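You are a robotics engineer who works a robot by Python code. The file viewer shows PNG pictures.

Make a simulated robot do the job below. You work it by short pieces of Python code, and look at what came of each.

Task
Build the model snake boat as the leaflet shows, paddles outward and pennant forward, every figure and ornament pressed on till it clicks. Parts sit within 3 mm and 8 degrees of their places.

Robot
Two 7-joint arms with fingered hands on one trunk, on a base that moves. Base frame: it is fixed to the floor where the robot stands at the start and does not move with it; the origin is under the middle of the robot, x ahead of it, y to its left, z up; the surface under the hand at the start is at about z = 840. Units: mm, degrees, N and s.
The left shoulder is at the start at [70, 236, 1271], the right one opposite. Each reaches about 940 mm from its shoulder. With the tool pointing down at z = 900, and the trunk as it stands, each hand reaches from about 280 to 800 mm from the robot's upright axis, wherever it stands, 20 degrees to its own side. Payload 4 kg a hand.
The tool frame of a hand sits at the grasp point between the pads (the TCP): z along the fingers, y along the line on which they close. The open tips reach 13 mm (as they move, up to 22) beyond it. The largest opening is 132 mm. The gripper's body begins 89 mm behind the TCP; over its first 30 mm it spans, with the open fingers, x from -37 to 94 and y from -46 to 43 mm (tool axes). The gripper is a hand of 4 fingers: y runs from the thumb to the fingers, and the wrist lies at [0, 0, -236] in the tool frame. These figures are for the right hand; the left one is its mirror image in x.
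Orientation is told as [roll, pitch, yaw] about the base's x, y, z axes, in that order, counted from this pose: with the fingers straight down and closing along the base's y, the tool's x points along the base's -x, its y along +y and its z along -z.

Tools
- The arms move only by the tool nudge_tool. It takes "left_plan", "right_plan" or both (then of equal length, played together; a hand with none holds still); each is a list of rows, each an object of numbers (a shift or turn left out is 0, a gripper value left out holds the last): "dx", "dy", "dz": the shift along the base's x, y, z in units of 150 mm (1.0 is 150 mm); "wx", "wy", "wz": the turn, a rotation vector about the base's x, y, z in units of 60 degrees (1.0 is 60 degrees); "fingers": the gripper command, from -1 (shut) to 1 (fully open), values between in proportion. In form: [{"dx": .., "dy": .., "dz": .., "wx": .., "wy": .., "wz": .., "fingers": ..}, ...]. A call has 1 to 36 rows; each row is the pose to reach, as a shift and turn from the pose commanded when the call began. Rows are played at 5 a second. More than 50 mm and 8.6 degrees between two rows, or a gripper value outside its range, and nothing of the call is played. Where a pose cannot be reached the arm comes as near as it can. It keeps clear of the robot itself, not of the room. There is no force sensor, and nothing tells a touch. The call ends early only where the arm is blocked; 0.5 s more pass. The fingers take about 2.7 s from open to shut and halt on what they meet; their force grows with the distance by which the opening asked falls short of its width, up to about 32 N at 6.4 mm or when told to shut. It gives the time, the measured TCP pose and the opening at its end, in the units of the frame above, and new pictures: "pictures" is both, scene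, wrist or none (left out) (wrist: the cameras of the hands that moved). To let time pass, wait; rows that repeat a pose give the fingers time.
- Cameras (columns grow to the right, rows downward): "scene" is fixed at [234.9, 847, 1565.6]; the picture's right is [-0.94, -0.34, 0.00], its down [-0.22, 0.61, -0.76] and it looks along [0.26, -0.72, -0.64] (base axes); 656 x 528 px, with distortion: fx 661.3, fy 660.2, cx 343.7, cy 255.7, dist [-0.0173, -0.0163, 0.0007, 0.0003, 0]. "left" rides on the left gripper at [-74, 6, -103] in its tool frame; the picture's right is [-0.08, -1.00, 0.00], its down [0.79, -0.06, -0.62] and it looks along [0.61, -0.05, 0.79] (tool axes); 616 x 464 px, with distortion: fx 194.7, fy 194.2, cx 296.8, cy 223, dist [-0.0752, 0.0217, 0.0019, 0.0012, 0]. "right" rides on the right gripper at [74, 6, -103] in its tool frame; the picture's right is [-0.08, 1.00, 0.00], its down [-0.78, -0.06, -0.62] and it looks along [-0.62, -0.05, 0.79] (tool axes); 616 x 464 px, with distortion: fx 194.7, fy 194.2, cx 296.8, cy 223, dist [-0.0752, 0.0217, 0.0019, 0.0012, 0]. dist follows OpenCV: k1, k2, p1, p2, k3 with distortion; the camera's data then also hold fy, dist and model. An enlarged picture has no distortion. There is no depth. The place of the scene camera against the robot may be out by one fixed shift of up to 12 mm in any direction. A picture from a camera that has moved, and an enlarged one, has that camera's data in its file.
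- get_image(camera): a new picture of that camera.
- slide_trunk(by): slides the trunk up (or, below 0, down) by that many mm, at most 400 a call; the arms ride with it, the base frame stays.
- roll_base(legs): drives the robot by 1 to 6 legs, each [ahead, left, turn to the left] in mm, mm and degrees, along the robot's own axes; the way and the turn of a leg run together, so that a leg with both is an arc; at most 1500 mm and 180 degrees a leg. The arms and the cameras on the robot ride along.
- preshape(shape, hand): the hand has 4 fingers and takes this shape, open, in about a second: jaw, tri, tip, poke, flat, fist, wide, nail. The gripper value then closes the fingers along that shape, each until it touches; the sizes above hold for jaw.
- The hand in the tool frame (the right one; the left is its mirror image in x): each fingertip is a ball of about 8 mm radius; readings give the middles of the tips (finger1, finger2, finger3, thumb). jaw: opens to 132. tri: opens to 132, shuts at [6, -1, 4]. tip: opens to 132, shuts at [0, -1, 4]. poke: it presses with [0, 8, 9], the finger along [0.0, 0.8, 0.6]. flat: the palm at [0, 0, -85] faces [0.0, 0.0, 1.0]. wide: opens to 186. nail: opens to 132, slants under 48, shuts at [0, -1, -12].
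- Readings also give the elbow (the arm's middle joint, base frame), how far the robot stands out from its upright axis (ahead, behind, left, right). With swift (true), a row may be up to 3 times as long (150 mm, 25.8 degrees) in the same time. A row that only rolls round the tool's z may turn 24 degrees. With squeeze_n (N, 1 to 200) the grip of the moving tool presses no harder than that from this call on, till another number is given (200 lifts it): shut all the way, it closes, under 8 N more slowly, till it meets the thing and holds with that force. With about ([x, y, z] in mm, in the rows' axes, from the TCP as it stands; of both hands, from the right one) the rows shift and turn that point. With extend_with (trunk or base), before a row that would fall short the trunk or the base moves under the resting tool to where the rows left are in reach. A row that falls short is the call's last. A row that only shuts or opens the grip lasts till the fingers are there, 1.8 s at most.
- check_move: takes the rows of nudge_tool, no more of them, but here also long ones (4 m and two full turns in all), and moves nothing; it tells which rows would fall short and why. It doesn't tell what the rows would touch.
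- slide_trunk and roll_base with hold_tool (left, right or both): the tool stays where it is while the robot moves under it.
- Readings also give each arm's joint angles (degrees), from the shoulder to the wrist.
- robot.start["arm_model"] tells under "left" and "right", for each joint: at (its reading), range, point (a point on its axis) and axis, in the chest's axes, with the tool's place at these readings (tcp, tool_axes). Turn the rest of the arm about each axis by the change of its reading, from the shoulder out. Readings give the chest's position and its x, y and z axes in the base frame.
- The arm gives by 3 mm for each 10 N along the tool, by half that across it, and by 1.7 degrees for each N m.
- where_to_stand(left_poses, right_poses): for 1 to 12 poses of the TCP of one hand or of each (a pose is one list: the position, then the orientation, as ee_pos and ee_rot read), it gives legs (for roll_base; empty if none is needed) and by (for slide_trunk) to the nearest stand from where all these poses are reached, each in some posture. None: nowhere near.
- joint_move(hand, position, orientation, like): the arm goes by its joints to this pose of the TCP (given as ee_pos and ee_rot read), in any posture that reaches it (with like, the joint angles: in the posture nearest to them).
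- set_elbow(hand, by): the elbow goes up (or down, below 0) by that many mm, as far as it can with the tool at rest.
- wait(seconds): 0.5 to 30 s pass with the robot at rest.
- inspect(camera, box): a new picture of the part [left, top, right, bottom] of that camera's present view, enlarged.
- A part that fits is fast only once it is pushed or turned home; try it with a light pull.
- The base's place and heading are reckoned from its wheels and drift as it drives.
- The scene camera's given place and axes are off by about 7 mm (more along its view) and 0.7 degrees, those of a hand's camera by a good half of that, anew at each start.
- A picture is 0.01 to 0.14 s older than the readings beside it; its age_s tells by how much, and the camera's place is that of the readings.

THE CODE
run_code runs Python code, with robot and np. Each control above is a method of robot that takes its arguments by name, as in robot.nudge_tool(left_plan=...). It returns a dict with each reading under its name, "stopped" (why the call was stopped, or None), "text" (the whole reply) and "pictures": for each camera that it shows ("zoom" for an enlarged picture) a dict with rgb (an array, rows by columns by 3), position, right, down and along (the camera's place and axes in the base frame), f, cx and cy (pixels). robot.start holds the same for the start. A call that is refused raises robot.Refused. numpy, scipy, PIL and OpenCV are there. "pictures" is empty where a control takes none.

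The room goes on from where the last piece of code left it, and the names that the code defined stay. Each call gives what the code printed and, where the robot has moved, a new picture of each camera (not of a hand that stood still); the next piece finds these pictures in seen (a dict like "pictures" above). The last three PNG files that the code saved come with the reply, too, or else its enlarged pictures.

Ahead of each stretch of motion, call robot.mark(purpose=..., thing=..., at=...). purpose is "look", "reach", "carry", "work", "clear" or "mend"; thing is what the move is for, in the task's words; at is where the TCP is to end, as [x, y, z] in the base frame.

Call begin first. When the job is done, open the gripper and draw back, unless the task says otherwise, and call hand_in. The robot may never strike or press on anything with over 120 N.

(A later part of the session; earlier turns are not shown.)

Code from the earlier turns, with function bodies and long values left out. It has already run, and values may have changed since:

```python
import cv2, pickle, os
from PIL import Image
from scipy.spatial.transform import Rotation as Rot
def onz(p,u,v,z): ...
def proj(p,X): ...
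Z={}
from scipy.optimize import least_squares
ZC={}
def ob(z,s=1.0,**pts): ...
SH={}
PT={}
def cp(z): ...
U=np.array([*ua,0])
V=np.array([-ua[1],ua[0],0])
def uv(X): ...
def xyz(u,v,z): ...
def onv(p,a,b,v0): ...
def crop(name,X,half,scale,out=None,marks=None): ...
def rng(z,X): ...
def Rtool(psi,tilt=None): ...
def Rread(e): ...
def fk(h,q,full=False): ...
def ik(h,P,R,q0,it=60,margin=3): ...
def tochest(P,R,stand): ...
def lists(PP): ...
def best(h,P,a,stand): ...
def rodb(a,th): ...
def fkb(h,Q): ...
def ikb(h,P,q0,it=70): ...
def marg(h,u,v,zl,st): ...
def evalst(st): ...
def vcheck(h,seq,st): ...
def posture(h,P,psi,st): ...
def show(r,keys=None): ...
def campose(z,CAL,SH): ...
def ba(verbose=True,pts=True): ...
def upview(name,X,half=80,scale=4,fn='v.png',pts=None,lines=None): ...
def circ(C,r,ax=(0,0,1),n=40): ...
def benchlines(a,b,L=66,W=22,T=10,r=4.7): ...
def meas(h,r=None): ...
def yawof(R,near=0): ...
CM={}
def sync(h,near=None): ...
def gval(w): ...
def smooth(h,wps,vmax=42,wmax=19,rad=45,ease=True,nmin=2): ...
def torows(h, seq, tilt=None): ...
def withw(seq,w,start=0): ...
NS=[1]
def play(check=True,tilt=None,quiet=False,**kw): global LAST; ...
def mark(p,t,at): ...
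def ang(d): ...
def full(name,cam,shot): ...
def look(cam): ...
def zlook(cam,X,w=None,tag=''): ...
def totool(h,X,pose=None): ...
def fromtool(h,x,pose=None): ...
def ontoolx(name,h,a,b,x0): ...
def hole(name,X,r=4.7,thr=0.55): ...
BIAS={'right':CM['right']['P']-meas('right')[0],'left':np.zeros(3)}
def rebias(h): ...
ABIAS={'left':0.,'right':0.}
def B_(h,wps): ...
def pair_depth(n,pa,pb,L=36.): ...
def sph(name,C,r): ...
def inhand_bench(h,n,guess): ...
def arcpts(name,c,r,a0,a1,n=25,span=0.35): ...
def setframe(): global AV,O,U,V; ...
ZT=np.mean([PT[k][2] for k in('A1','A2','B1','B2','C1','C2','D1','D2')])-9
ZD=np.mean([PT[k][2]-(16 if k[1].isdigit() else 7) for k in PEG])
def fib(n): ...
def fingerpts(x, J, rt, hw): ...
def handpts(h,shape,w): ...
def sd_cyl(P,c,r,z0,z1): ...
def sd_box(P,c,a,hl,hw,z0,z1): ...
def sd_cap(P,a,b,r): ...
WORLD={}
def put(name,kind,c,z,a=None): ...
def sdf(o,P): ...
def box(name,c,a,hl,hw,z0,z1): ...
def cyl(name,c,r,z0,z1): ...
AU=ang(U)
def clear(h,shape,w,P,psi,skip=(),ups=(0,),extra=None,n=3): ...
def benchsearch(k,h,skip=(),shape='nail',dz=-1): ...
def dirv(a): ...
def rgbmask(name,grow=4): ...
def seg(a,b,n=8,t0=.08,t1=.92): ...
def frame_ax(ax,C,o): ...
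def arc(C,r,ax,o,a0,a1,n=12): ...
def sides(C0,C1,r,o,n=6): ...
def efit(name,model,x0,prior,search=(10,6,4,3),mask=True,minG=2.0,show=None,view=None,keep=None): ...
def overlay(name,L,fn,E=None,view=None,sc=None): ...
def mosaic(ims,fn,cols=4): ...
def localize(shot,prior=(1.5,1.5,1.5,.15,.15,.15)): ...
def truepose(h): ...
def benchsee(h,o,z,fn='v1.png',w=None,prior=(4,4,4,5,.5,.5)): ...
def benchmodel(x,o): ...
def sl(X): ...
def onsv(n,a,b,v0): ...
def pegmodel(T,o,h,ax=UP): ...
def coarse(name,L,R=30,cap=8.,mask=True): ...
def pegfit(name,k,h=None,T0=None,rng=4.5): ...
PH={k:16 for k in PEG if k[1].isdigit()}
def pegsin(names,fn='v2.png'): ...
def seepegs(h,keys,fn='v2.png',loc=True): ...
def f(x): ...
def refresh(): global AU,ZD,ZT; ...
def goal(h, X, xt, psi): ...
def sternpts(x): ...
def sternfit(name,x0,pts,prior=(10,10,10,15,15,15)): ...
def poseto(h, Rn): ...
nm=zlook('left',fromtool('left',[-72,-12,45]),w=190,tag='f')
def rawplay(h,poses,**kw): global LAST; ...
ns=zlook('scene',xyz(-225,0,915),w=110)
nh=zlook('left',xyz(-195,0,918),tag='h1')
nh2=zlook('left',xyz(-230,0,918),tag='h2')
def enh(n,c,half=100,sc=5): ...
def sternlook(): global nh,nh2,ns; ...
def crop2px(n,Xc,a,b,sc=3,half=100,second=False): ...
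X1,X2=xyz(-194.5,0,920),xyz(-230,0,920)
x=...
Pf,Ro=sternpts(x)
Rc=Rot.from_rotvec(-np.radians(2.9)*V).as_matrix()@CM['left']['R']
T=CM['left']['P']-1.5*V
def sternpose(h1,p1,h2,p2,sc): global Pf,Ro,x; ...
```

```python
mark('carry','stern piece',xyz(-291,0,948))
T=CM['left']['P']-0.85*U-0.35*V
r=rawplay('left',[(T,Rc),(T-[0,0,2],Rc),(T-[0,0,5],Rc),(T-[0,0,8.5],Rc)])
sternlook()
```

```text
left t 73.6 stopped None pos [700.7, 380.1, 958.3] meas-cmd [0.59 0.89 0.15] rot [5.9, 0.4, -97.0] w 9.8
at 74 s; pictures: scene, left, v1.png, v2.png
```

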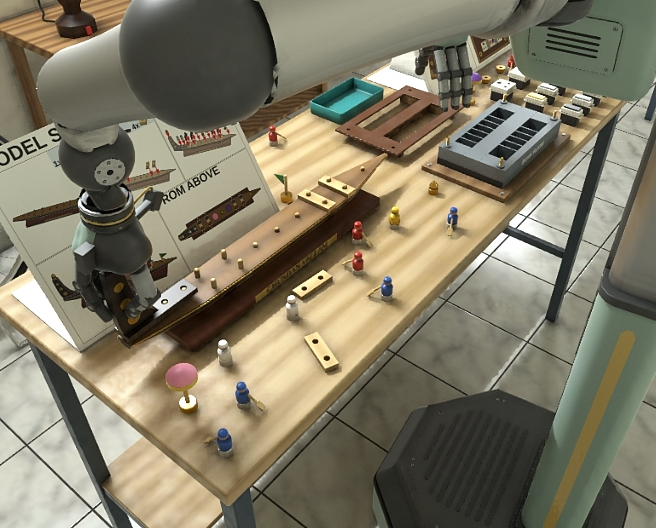

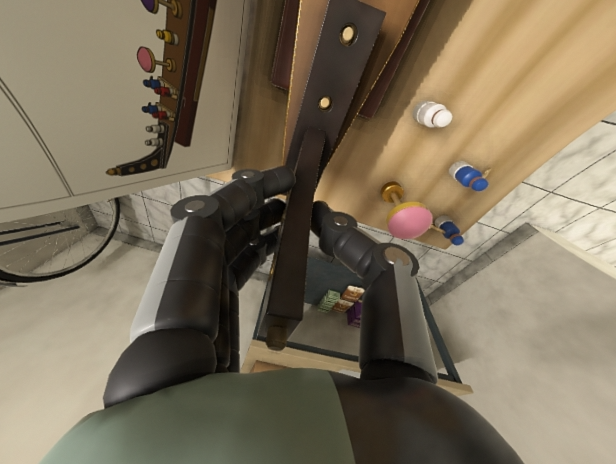

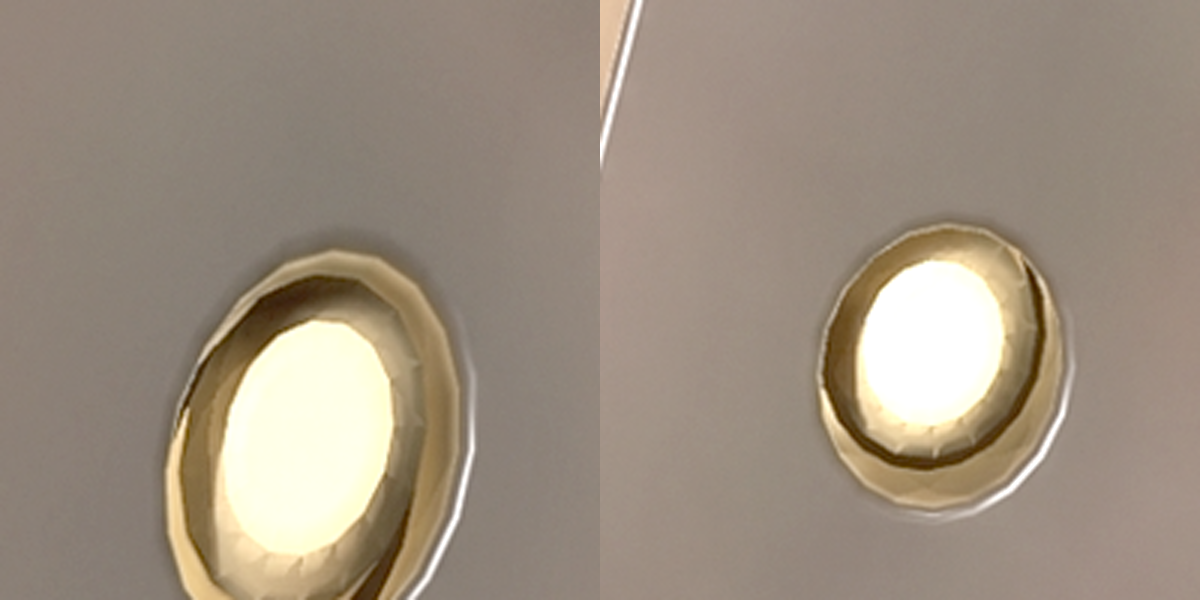

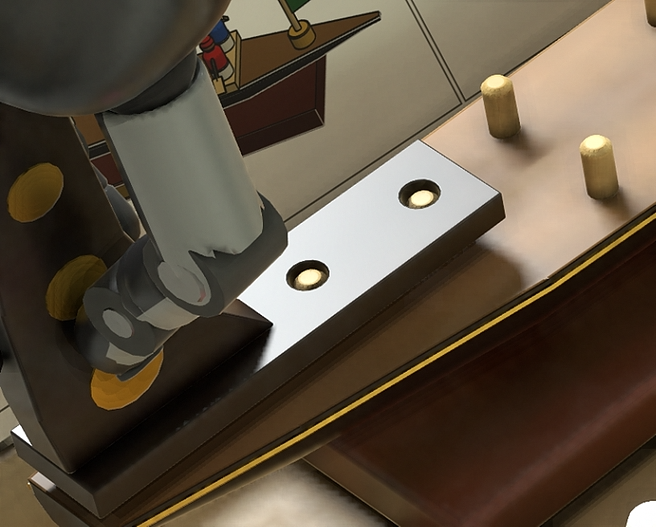

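```python
T=CM['left']['P'].copy()
r=rawplay('left',[(T-[0,0,4],Rc),(T-[0,0,8],Rc),(T-[0,0,10.5],Rc)])
ns=zlook('scene',xyz(-235,0,910),w=110)
```

```text
left t 74.7 stopped None pos [702.2, 379.0, 948.8] meas-cmd [ 2.09 -0.21  1.15] rot [6.1, 0.5, -97.1] w 10.1
at 75 s; pictures: scene, left, 300_zoom.png
```

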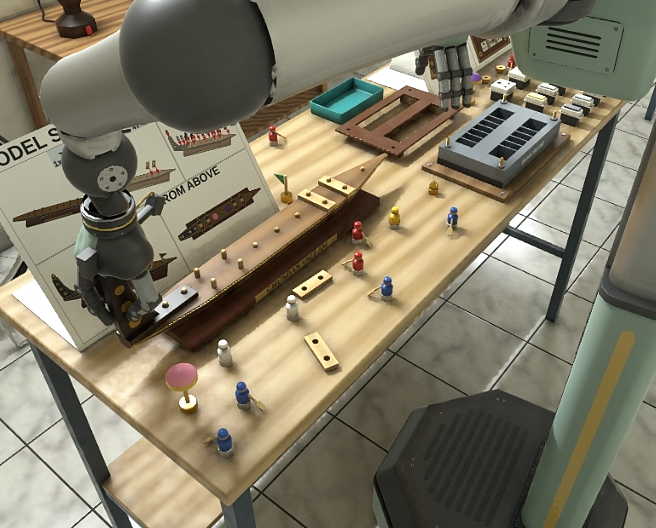

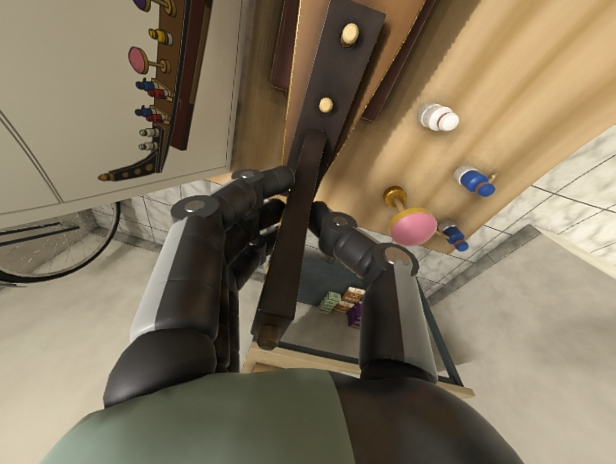

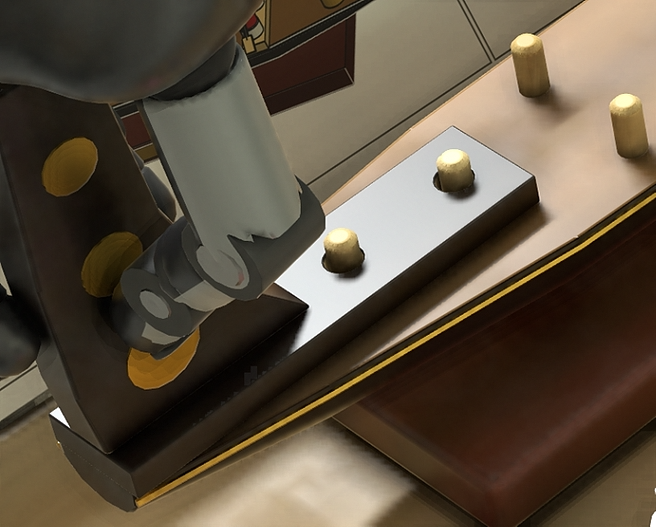

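```python
def reworld():
    put('stern','stern',xyz(-230,0,0),ZD,AU); put('C','bench',xyz(155,0,0),ZD,AV); put('D','bench',xyz(100,0,0),ZD,AV)
    for k in 'AB':
        if WORLD[k]['z']<880: put(k,'bench',(PT[k+'1']+PT[k+'2'])/2,ZT,ang(PT[k+'1']-PT[k+'2']))
reworld(); PH.update(P0a=7,P0b=7)
P=CM['left']['P'].copy(); a_=CM['left']['psi']
mark('clear','stern piece',P+[0,0,105])
r=rawplay('left',[(P,Rc,50)])
o=WORLD['A']; Pa=np.r_[o['c'],945]+17*dirv(o['a']); aA=o['a']+180
print(clear('left','nail',34,np.r_[Pa[:2],ZT-2],aA,skip=('A',)))
s=smooth('left',[(P+[-4,1,112],a_),(xyz(-215,-100,1045),215),(Pa+[0,0,15],aA),(Pa,aA)],vmax=42,wmax=8,rad=45)
for P_,a in s: print(uv(P_),round(a),clear('left','jaw',50,P_,a,n=1))
```

```text
left t 76.3 stopped None pos [700.7, 380.3, 947.2] meas-cmd [ 0.59  1.09 -0.45] rot [6.0, 0.4, -97.1] w 49.5
[(25.1, 'Bl3'), (45.3, 'W2'), (53.3, 'W1')]
[-290.67   -5.42  966.08] 263 [(10.2, 'stern')]
[-290.55   -6.77 1002.94] 263 [(8.9, 'stern')]
[-286.17  -13.37 1041.73] 260 [(6.8, 'stern')]
[-274.02  -28.54 1053.73] 253 [(15.1, 'stern')]
[-261.9   -43.29 1054.11] 245 [(15.5, 'stern')]
[-249.79  -57.93 1051.76] 237 [(22.0, 'stern')]
[-237.73  -72.35 1049.21] 229 [(38.1, 'stern')]
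[-226.05  -85.28 1045.35] 222 [(56.8, 'stern')]
[-214.74  -96.7  1040.18] 214 [(76.1, 'stern')]
[-203.75 -106.79 1033.85] 206 [(94.9, 'stern')]
[-193.07 -115.68 1026.48] 199 [(113.7, 'stern')]
[-182.63 -123.57 1018.23] 191 [(112.2, 'P1n')]
[-172.28 -131.11 1009.66] 183 [(111.2, 'P1n')]
[-161.93 -138.65 1001.1 ] 175 [(110.3, 'W2')]
[-151.58 -146.19  992.54] 168 [(98.6, 'W2')]
[-141.23 -153.72  983.97] 160 [(88.7, 'W2')]
[-130.88 -161.26  975.06] 152 [(81.7, 'W2')]
[-120.53 -168.8   965.14] 144 [(77.9, 'W2')]
[-113.63 -173.82  956.47] 139 [(75.8, 'W2')]
[-112.24 -174.84  945.  ] 138 [(68.5, 'W2')]
at 76 s; pictures: scene, left
```

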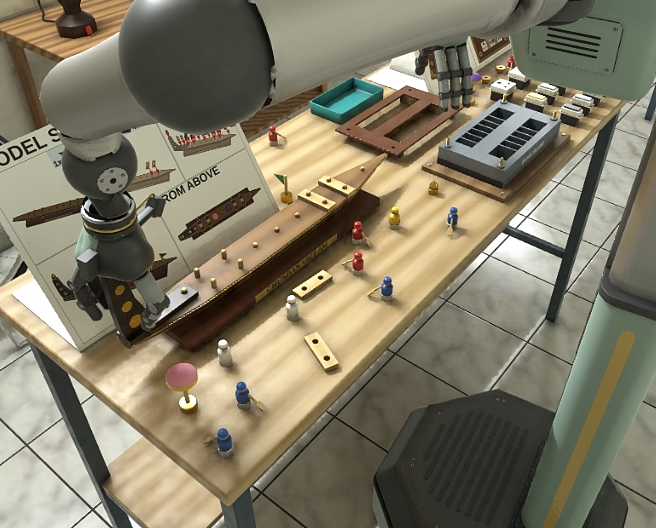

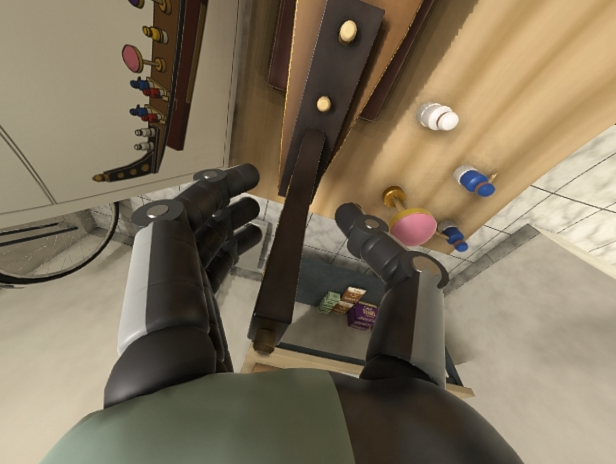

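```python
BIAS['left']=np.array([-0.7,-1.2,0.]); ABIAS['left']=0.2
s=smooth('left',[(P+2*V+[0,0,122],a_),(xyz(-215,-100,1050),215)]+B_('left',[(Pa+[0,0,15],aA),(Pa,aA)]),vmax=42,wmax=8,rad=25)
print(min(clear('left','jaw',50,P_,a,n=1) for P_,a in s))
mark('reach','bench',[Pa[0],Pa[1],840])
r=play(left=s,tilt=[0,0,0])
r=robot.preshape(shape='nail',hand='left'); LAST=r; NS[0]+=1
Pa2=Pa.copy(); Pa2[2]=897
s=smooth('left',B_('left',[(Pa2,aA)]),vmax=8)
r=play(left=withw(s,34)); print(r['left_fingertips'])
```

```text
[(11.2, 'stern')]
left t 80.8 rows 20 stopped None pos [481.8 263.9 945.7] meas-cmd [ 1.14 -0.36  0.7 ] rot [0.0, 0.0, 138.4] w 49.9 q [87, 76, -122, 138, -66, -26, 25]
left t 83.8 rows 8 stopped None pos [481.  264.1 897.4] meas-cmd [ 0.34 -0.16  0.4 ] rot [0.0, 0.0, 138.5] w 43.7 q [79, 72, -124, 131, -56, -30, 19]
[[-22.5, 101.3, -12.3], [0.0, 25.9, -10.9], [23.0, 103.3, -12.0], [-0.6, -30.6, -12.4]]
at 84 s; pictures: scene, left
```

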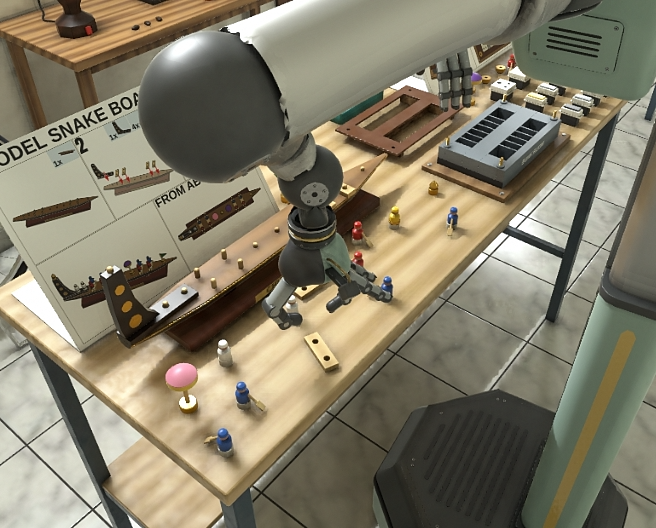

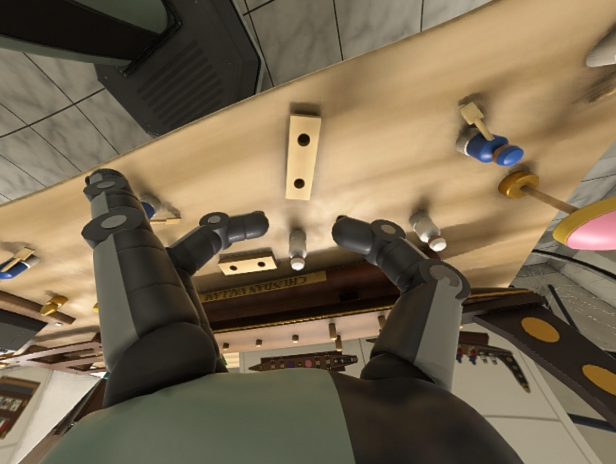

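```python
x=benchsee('left',WORLD['A'],ZT+9,prior=(4,4,4,5,.05,.05))
n='lm%dzb'%NS[0]
ob(n,1,A1=tuple(proj(cp(n),x[:3]-18*dirv(x[3]+180))),A2=tuple(proj(cp(n),x[:3]+18*dirv(x[3]+180))))
P,R=meas('left'); g=x[:3]+17*dirv(x[3]); print(totool('left',g),x[:3]-(PT['A1']+PT['A2'])/2)
d=g-fromtool('left',[0,-1,-2.3-9]); print(d)
if np.linalg.norm(d[:2])<4:
    T=CM['left']['P']+d; a_=CM['left']['psi']
    s=smooth('left',[(CM['left']['P']+[d[0],d[1],-12],a_),(T,a_)],vmax=18,rad=10)
    r=play(left=s); r=play(left=[(T,a_,0)]*3,squeeze_n=5); print(r['left_fingertips'])
    nf=zlook('left',fromtool('left',[-18,0,-8]),w=150,tag='f'); P,R=meas('left')
    x,info=efit(nf,benchmodel,np.r_[fromtool('left',[-17,-1,-9]),yawof(R),0,0],np.array([3,3,3,5,2,2.]),search=(20,12,6,4,3),show='v1.png'); print(totool('left',x[:3]),x[3]-yawof(R),x[4:],info)
```

```text
bench [470.6  279.53 850.04 -42.03   0.     0.01] n=86/94 med=0.38 inl=1.00
[-1.01 -4.51 47.36] [ 1.92  2.75 -1.03]
[  1.56   3.3  -58.66]
left t 85.3 rows 5 stopped None pos [482.8 267.3 838.3] meas-cmd [ 0.58 -0.25 -0.04] rot [0.0, 0.0, 138.5] w 34.0 q [68, 68, -122, 122, -46, -32, 11]
left t 87.0 rows 3 stopped None pos [481.7 267.2 840. ] meas-cmd [-0.52 -0.35  1.66] rot [0.5, 0.1, 138.4] w 16.2 q [69, 69, -122, 122, -46, -31, 11]
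[[-23.7, 94.5, -5.8], [-0.3, 15.2, -11.1], [24.1, 94.2, -5.0], [-0.5, -20.8, -12.3]]
[-15.64  -3.12 -11.31] 2.968673670014141 [3.35 0.54] n=88/94 med=0.47 inl=0.91
at 87 s; pictures: scene, left, v1.png
```

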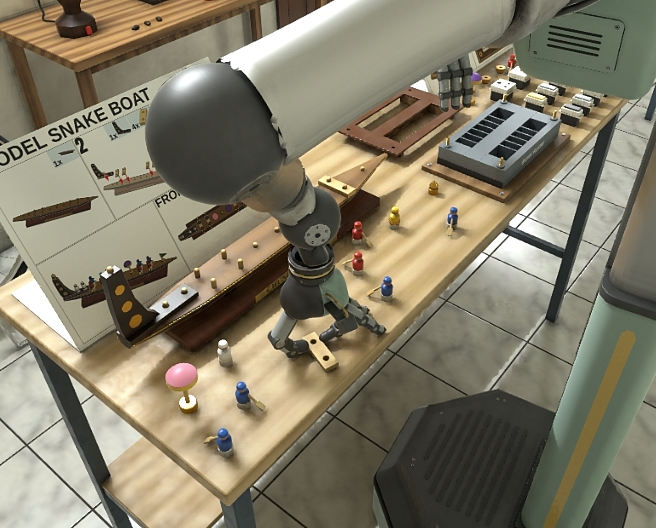

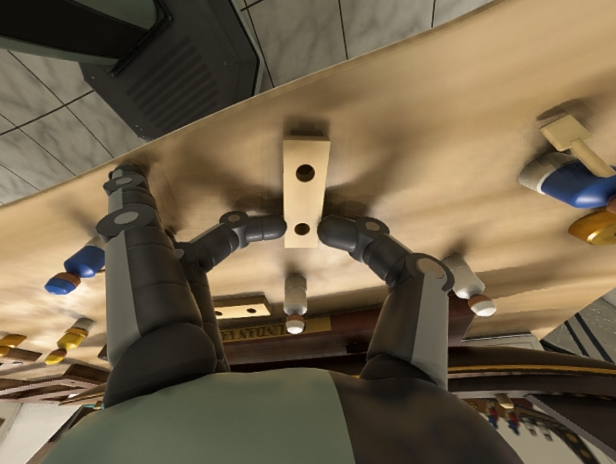

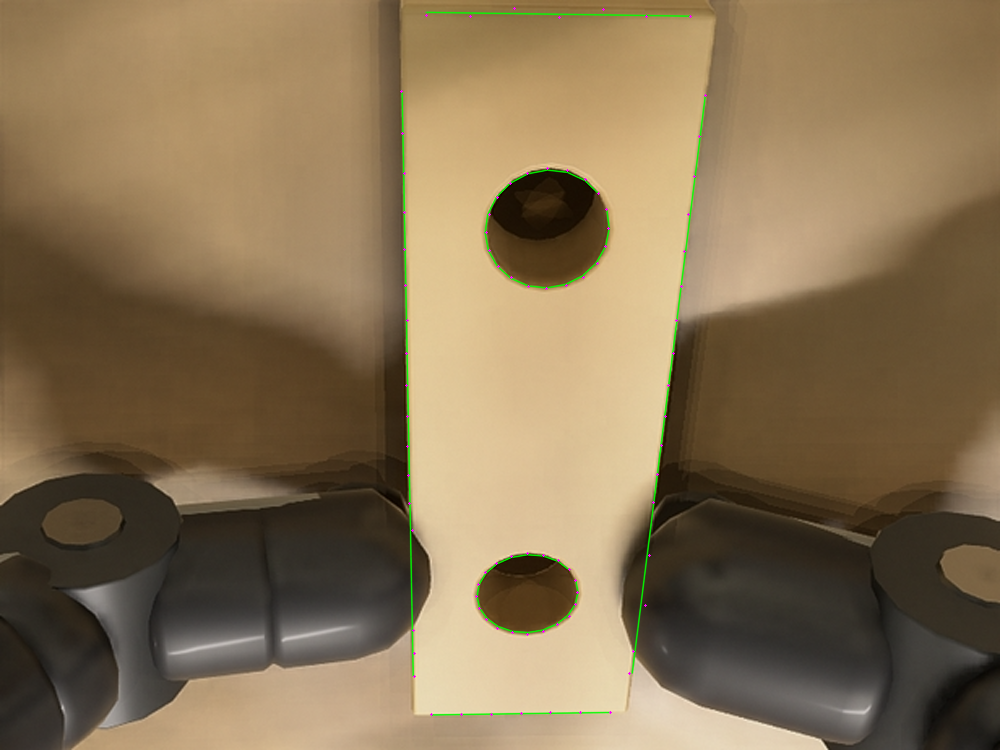

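```python
HB=dict(c=totool('left',x[:3]),da=x[3]-yawof(R))
c1=(PT['P1f']+PT['P1n'])/2; a_=AV+180-HB['da']; T=np.r_[c1[:2],0]-Rtool(a_)@HB['c']; T[2]=921
mark('carry','bench',T-[0,0,15])
P=CM['left']['P'].copy(); a0=CM['left']['psi']; pre=[(P+[0,0,z],a0) for z in(7,15,24)]
save=CM['left']; CM['left']=dict(P=pre[-1][0],psi=a0,R=save['R'])
s=smooth('left',[(P+[5,0,95],a0)]+B_('left',[(T+[0,0,18],a_),(T,a_)]),vmax=32,rad=25); CM['left']=save
r=play(left=pre+s); print(r['left_fingertips'])
seepegs('left',['P2n','P2f','P0a','P0b','Ppink'])
def benchcheck(h,tgt,guess,view=(180,130,480,400)):
    global nf,ns
    nf=zlook(h,fromtool(h,guess['c']),w=150,tag='f'); P,R=truepose(h)
    x,info=efit(nf,benchmodel,np.r_[fromtool(h,guess['c'],(P,R)),yawof(R)+guess['da'],0,0],np.array([3,3,3,5,8,8.]),search=(16,10,6,4,3),show='v1.png'); print(totool(h,x[:3],(P,R)),x[3]-yawof(R),x[4:],info,'uv-tgt',uv(x[:3])-uv(tgt),(x[3]-AV+90)%180-90)
    ns=zlook('scene',tgt+[0,0,5])
    xs_,info=efit(ns,benchmodel,x,np.array([2,2,2,2,3,3.]),show='v3.png',view=view); print('scene',uv(xs_[:3])-uv(tgt),(xs_[3]-AV+90)%180-90,xs_[4:],info)
    return x,xs_
x,xs_=benchcheck('left',c1,HB)
```

```text
left t 90.1 rows 13 stopped None pos [673.9 239.8 920.7] meas-cmd [ 0.66  0.68 -0.3 ] rot [-0.1, -0.1, 157.9] w 15.9 q [84, 56, -111, 102, -65, -9, 33]
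[[-23.1, 81.7, 0.8], [-0.5, 14.1, -11.2], [22.9, 87.0, -0.3], [-0.1, -19.1, -12.9]]
P2n [2.22 4.05] sc=0.62 n=38/44 med=0.78 inl=0.63 REJECT
P2f [2.42 3.85] sc=0.55 n=30/44 med=0.55 inl=0.83 REJECT
P0a [2.46 3.81] sc=0.78 n=31/40 med=0.88 inl=0.94 
P0b [2.48 4.1 ] sc=0.40 n=20/40 med=1.23 inl=0.60 REJECT
Ppink [-1.89  2.47] sc=0.29 n=9/37 med=0.37 inl=0.89 REJECT
localize lm46 [-0.79 -2.53 -1.95 -0.05  0.04 -0.02] res {'P0a': [-0.2, -0.1]}
[-11.29  -5.85  -0.93] 6.296996392596128 [5.59 4.84] n=51/94 med=0.67 inl=0.75 uv-tgt [0.76 4.69 5.31] 3.0804597958980366
scene [0.68 4.78 5.47] 1.8420308049227287 [-6.23  8.44] n=38/94 med=0.41 inl=0.76
at 90 s; pictures: scene, left, v2.png, v1.png, v3.png
```

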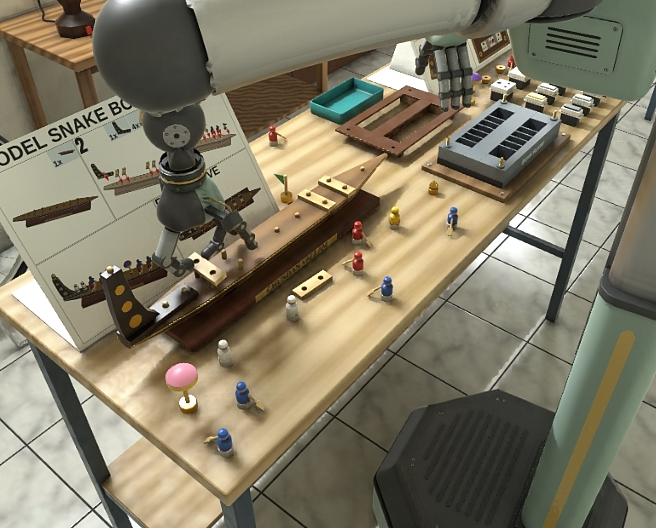

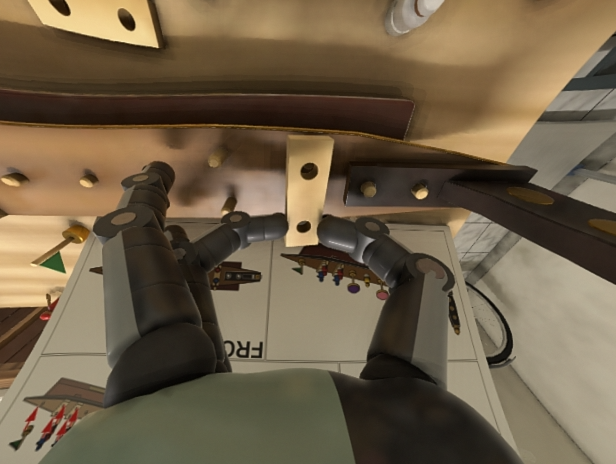

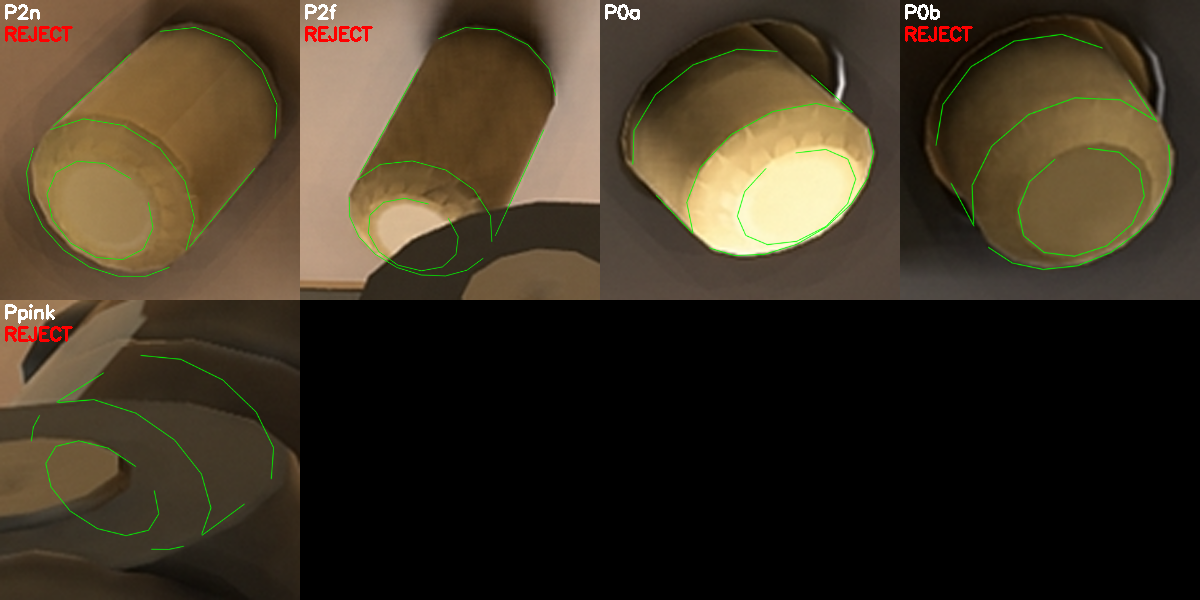

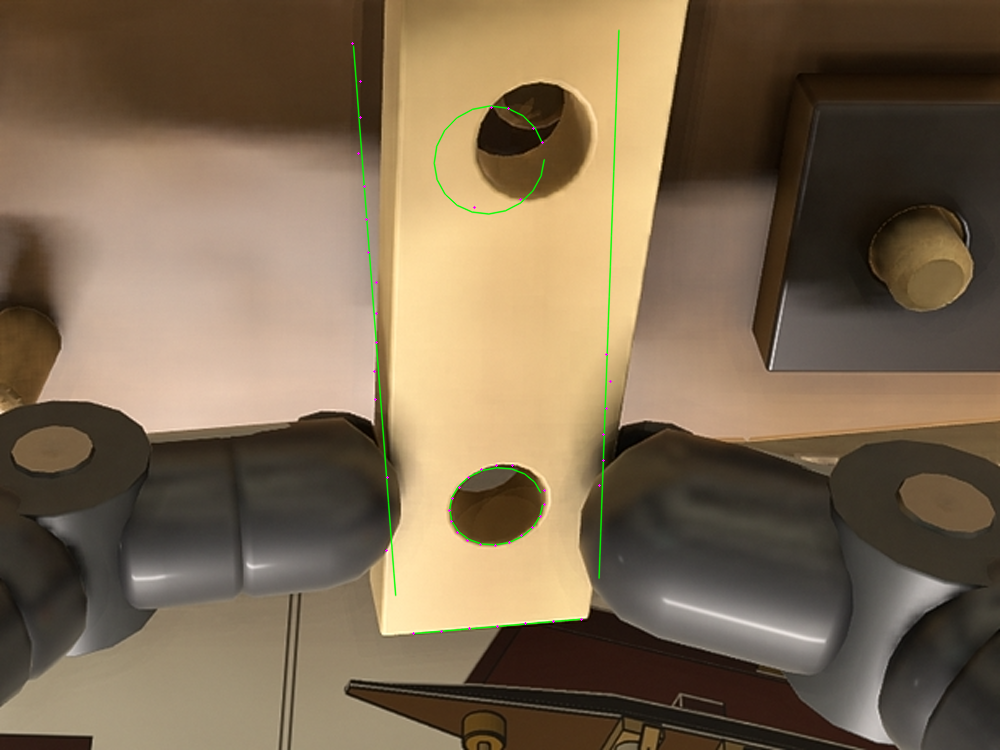

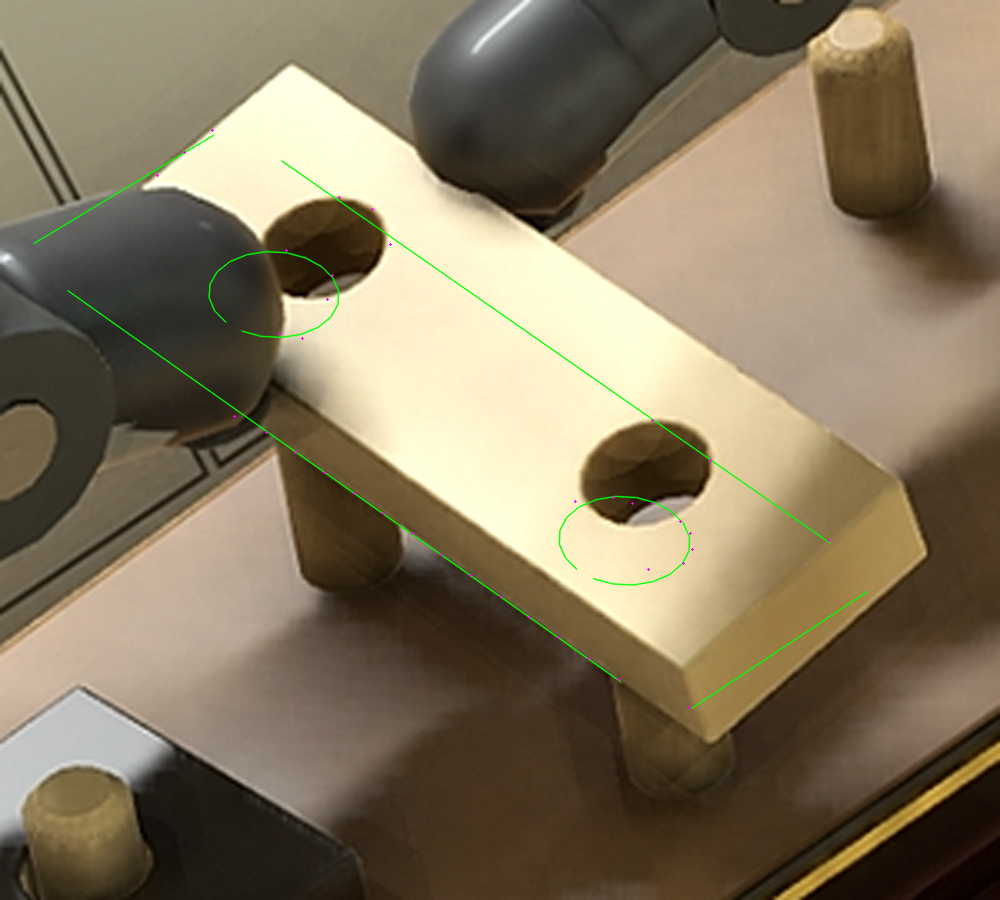

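```python
for k in('P2f','P0b'):
    X,px,info,im=pegfit(ns,k); print('scene',k,X-PT[k],info)
sh=ZC[nf][1]
for k in('P2n','P2f','P0b'):
    X,px,info,im=pegfit(sh+'z'+k,k); ob(sh+'z'+k,2,**{k:tuple(px)})
localize(sh,prior=(3,3,3,.15,.15,.15))
def ptfit(x0,pts,prior=(10,10,10,15,20,20)):
    def f(x):
        P,R=sternpts(x); return np.r_[np.concatenate([(proj(cp(n),P(*m))-[a,b])/sg for n,m,a,b,sg in pts]),(x-x0)/prior]
    s=least_squares(f,x0); print('res',np.round(s.fun[:-6],1)); return s.x
k1=616/1000; sv_=lambda a,b:(180+a*.3,130+b*.3)
x=ptfit(np.r_[c1+[0,0,15],AV+180,0,0],[(nf,(18,0,0),535*k1,141*k1,1),(nf,(-18,0,0),499*k1,504*k1,1),(nf,(-34,11,0),589*k1,617*k1,2),(nf,(-34,-11,0),383*k1,634*k1,2),(ns,(-18,0,0),*sv_(323,247),1),(ns,(18,0,0),*sv_(646,472),1),(ns,(34,11,0),*sv_(902,478),1.5),(ns,(34,-11,0),*sv_(683,668),1.5)])
print(x)
x=ptfit(np.r_[c1+[0,0,15],AV+180,0,0],[(nf,(18,0,0),535*k1,141*k1,1),(nf,(-18,0,0),499*k1,504*k1,1),(nf,(-34,-11,0),589*k1,617*k1,2),(nf,(-34,11,0),383*k1,634*k1,2),(ns,(-18,0,0),*sv_(323,247),1),(ns,(18,0,0),*sv_(646,472),1),(ns,(34,11,0),*sv_(902,478),1.5),(ns,(34,-11,0),*sv_(683,668),1.5)])
print(x)
```

```text
scene P2f [ 0.73 -0.26  0.  ] sc=0.79 n=35/41 med=0.43 inl=0.86
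scene P0b [ 0.64 -0.04  0.  ] sc=0.57 n=24/37 med=0.52 inl=0.92
localize lm46 [-2.35 -4.08  0.    0.04  0.02  0.05] res {'P0a': [1.1, -0.4], 'P2n': [-0.3, 1.7], 'P2f': [0.3, -2.3], 'P0b': [-2.1, 0.9]}
res [ -4.1  -1.    1.3   3.4 -17.   28.5  22.1 -18.1  -0.7   0.8   2.4   5.5 -28.6   9.8  33.7   0.6]
[659.68 248.4  927.27 159.96 109.96   5.06]
res [ 1.   1.8  0.2  0.5  0.2  0.4 -0.7  0.3  1.4  1.5  1.6  0.4  1.5  0.2  0.8  0.6]
[659.18 248.74 928.41 158.86  10.03   1.17]
at 90 s; pictures: none, as the robot has not moved
```

```python
def jointfit(views,model,x0,prior,search=(6,4,3),masks=None,wts=None):
    x=np.array(x0,float); x0=x.copy(); info=[]
    for S_ in search:
        D=[]
        for vi,name in enumerate(views):
            p=cp(name); im=cv2.GaussianBlur(Z[name]['rgb'].astype(np.float32),(0,0),0.9); Hh,W=im.shape[:2]; o=p['position']
            M=rgbmask(name) if masks is None else masks[vi]
            q=[np.atleast_2d(proj(p,l)) for l in model(x,o)]; tg=np.vstack([np.gradient(a,axis=0) for a in q]); q=np.vstack(q)
            nr=np.c_[-tg[:,1],tg[:,0]]; nr/=np.linalg.norm(nr,axis=1)[:,None]+1e-9; s_=S_*(0.6 if name[0]=='s' else 1); s_=max(s_,2)
            t=np.arange(-s_-1,s_+1.01,.5); G=(q[:,None]+nr[:,None]*t[None,:,None]).astype(np.float32)
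            v=cv2.remap(im,G[...,0],G[...,1],cv2.INTER_LINEAR,borderMode=cv2.BORDER_REPLICATE); g=np.linalg.norm(np.gradient(v,.5,axis=1),axis=2)
            gw=g*np.exp(-.5*(t/s_)**2); k=np.clip(gw[:,1:-1].argmax(1)+1,1,len(t)-2); i=np.arange(len(q))
            den=g[i,k-1]-2*g[i,k]+g[i,k+1]; off=t[k]+.5*np.clip(.5*(g[i,k-1]-g[i,k+1])/np.where(den<-1e-6,den,-1e9),-1,1)
            E=q+nr*off[:,None]; ok=(g[i,k]>1.8)&(abs(off)<s_+.3)&(q[:,0]>4)&(q[:,0]<W-5)&(q[:,1]>4)&(q[:,1]<Hh-5)
            ok&=~M[np.clip(q[:,1].astype(int),0,Hh-1),np.clip(q[:,0].astype(int),0,W-1)]; D.append((p,E,nr,ok,(wts or [1]*9)[vi]))
        def f(x): return np.r_[np.concatenate([((proj(p,np.vstack(model(x,p['position'])))-E)*nr).sum(1)[ok]*w for p,E,nr,ok,w in D]),(x-x0)/prior]
        s=least_squares(f,x,loss='cauchy',f_scale=max(.8,S_/4),x_scale=np.minimum(prior,1.)); x=s.x
    j=0
    for p,E,nr,ok,w in D:
        r=s.fun[j:j+ok.sum()]/w; j+=ok.sum(); info.append('n=%d/%d med=%.2f'%(ok.sum(),len(ok),np.median(abs(r)) if len(r) else -1))
    return x,info,D
# scene camera: local offset from the pegs next to the target
dS=np.mean([pegfit(ns,k)[0]-PT[k] for k in('P2f','P0b')],0); print(dS)
xh,info=efit(nf,benchmodel,x,np.array([3,3,3,5,8,8.]),search=(6,4,3)); print('hand',uv(xh[:3])-uv(c1),xh[3:],info)
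xs_,info=efit(ns,benchmodel,x,np.array([3,3,3,5,8,8.]),search=(4,3,3)); print('scene',uv(xs_[:3]-dS)-uv(c1),xs_[3:],info)
x,info,D=jointfit([nf,ns],benchmodel,x,np.array([3,3,3,5,8,8.])); print('joint',uv(x[:3])-uv(c1),x[3:],info)
overlay(nf,benchmodel(x,None),'v1.png'); overlay(ns,benchmodel(x,None),'v2.png',view=(180,130,480,400))
```

```text
[ 0.69 -0.15  0.  ]
hand [ 0.96 -1.18 13.81] [158.91  10.67   2.02] n=79/94 med=0.29 inl=0.99
scene [ 0.92 -1.04 13.89] [158.81   9.49   1.76] n=81/94 med=0.26 inl=0.98
joint [ 0.95 -1.07 13.71] [158.93  10.13   2.03] ['n=78/94 med=0.28', 'n=71/94 med=0.69']
at 90 s; pictures: v1.png, v2.png
```

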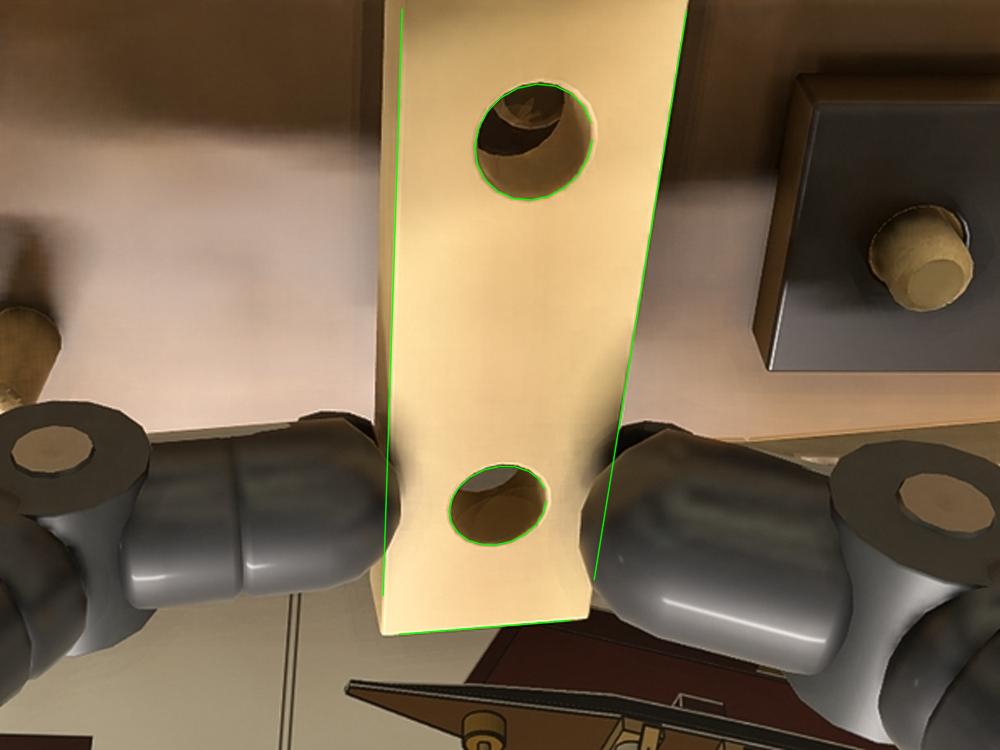

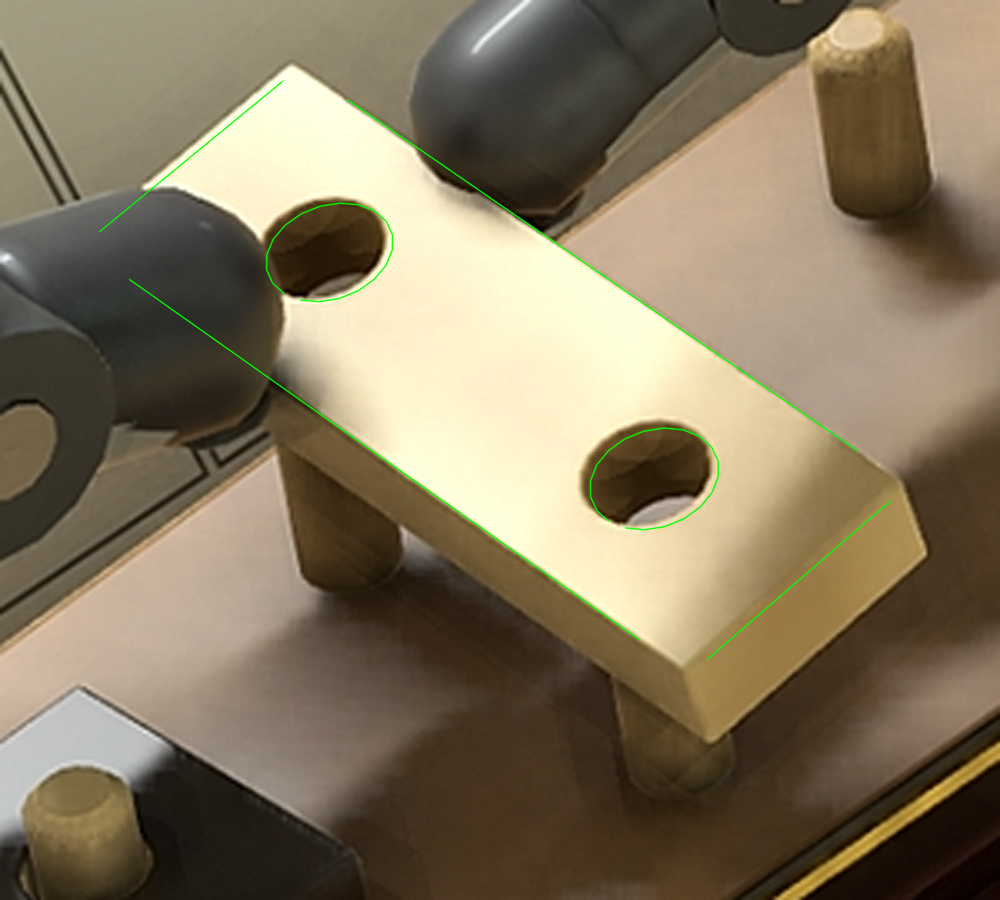

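```python
def carryto(h,Ro,Xo,Rt,Xt):
    # command that takes an object frame (Ro, point Xo) to (Rt, Xt)
    P,R=truepose(h); dR=Rt@Ro.T; Pn=Xt-dR@(Xo-P); return CM[h]['P']+Pn-P, dR@CM[h]['R']
x=(xh+np.r_[xs_[:3]-dS,xs_[3:]])/2; Pf,Ro=sternpts(x)
Rt=Rot.from_euler('ZYX',[ang(PT['P1n']-PT['P1f']),0.5,7.3],degrees=True).as_matrix()
T,Rc=carryto('left',Ro,Pf(0,0,-7.5),Rt,c1+[0,0,1.5]); print(T-CM['left']['P'])
r=rawplay('left',[(T+[0,0,3.5],Rc),(T+[0,0,2],Rc),(T-[0,0,1],Rc),(T-[0,0,5],Rc)])
nf=zlook('left',fromtool('left',HB['c']),w=150,tag='f'); ns=zlook('scene',c1+[0,0,5])
```

```text
[ 1.99  2.32 -5.65]
left t 91.3 stopped None pos [676.2, 241.4, 910.6] meas-cmd [ 0.96 -0.05  0.25] rot [-3.0, -1.6, 160.3] w 15.8
at 91 s; pictures: scene, left, 333_zoom.png, 335_zoom.png
```

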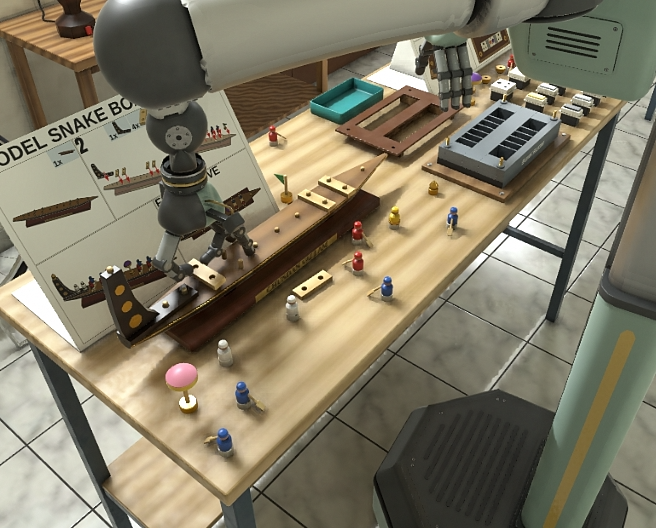

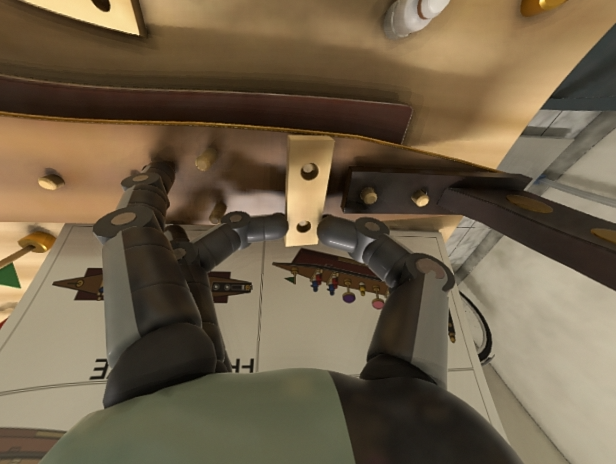

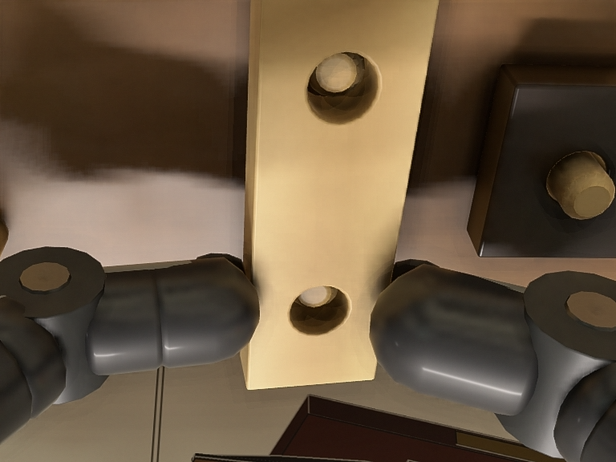

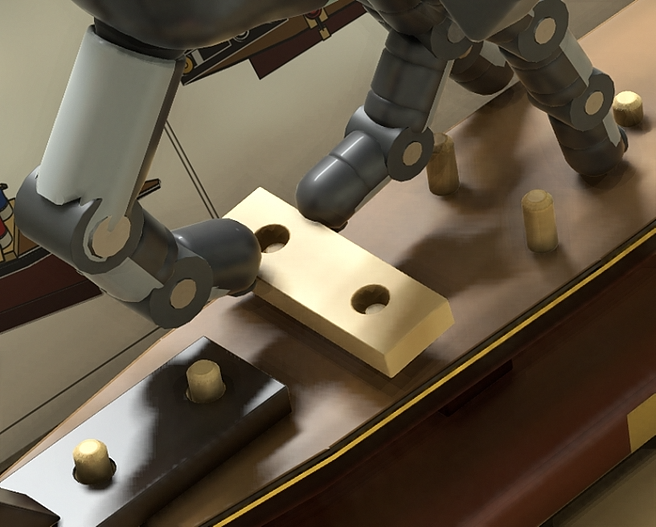

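```python
P=CM['left']['P'].copy(); a_=CM['left']['psi']
mark('clear','bench',P+[0,0,30])
r=rawplay('left',[(P,Rc,33),(P+[0,0,10],Rc,33),(P+[0,0,30],Rc,33)],squeeze_n=200)
put('A','bench',c1,ZD,AV)
o=WORLD['B']; aB=o['a']; yB=dirv(aB+90); Pb=np.r_[o['c'],925]+31*yB
BIAS['left']=np.array([1.5,3.3,0.])
mark('reach','bench',[Pb[0],Pb[1],856])
s=smooth('left',[(P+[-25,-15,48],a_-12)]+B_('left',[(Pb+[0,0,22],aB+4),(Pb,aB)]),vmax=36,wmax=8.3,rad=30)
r=play(left=withw(s,92,2),tilt=[0,0,0]); print(r['left_fingertips'])
ns=zlook('scene',c1+[0,0,-5])
```

```text
left t 93.5 stopped None pos [675.3, 241.2, 939.8] meas-cmd [ 0.06 -0.25 -0.55] rot [-2.8, -1.4, 160.3] w 33.8
left t 97.0 rows 14 stopped None pos [504.2 166.7 925.7] meas-cmd [-0.5   0.04  0.7 ] rot [0.0, -0.1, 65.1] w 88.5 q [84, 51, -120, 132, -66, -26, -28]
[[-23.8, 100.1, -10.3], [-0.1, 54.3, 5.2], [22.6, 102.5, -12.8], [-0.4, -55.6, 4.0]]
at 97 s; pictures: scene, left, 341_zoom.png
```

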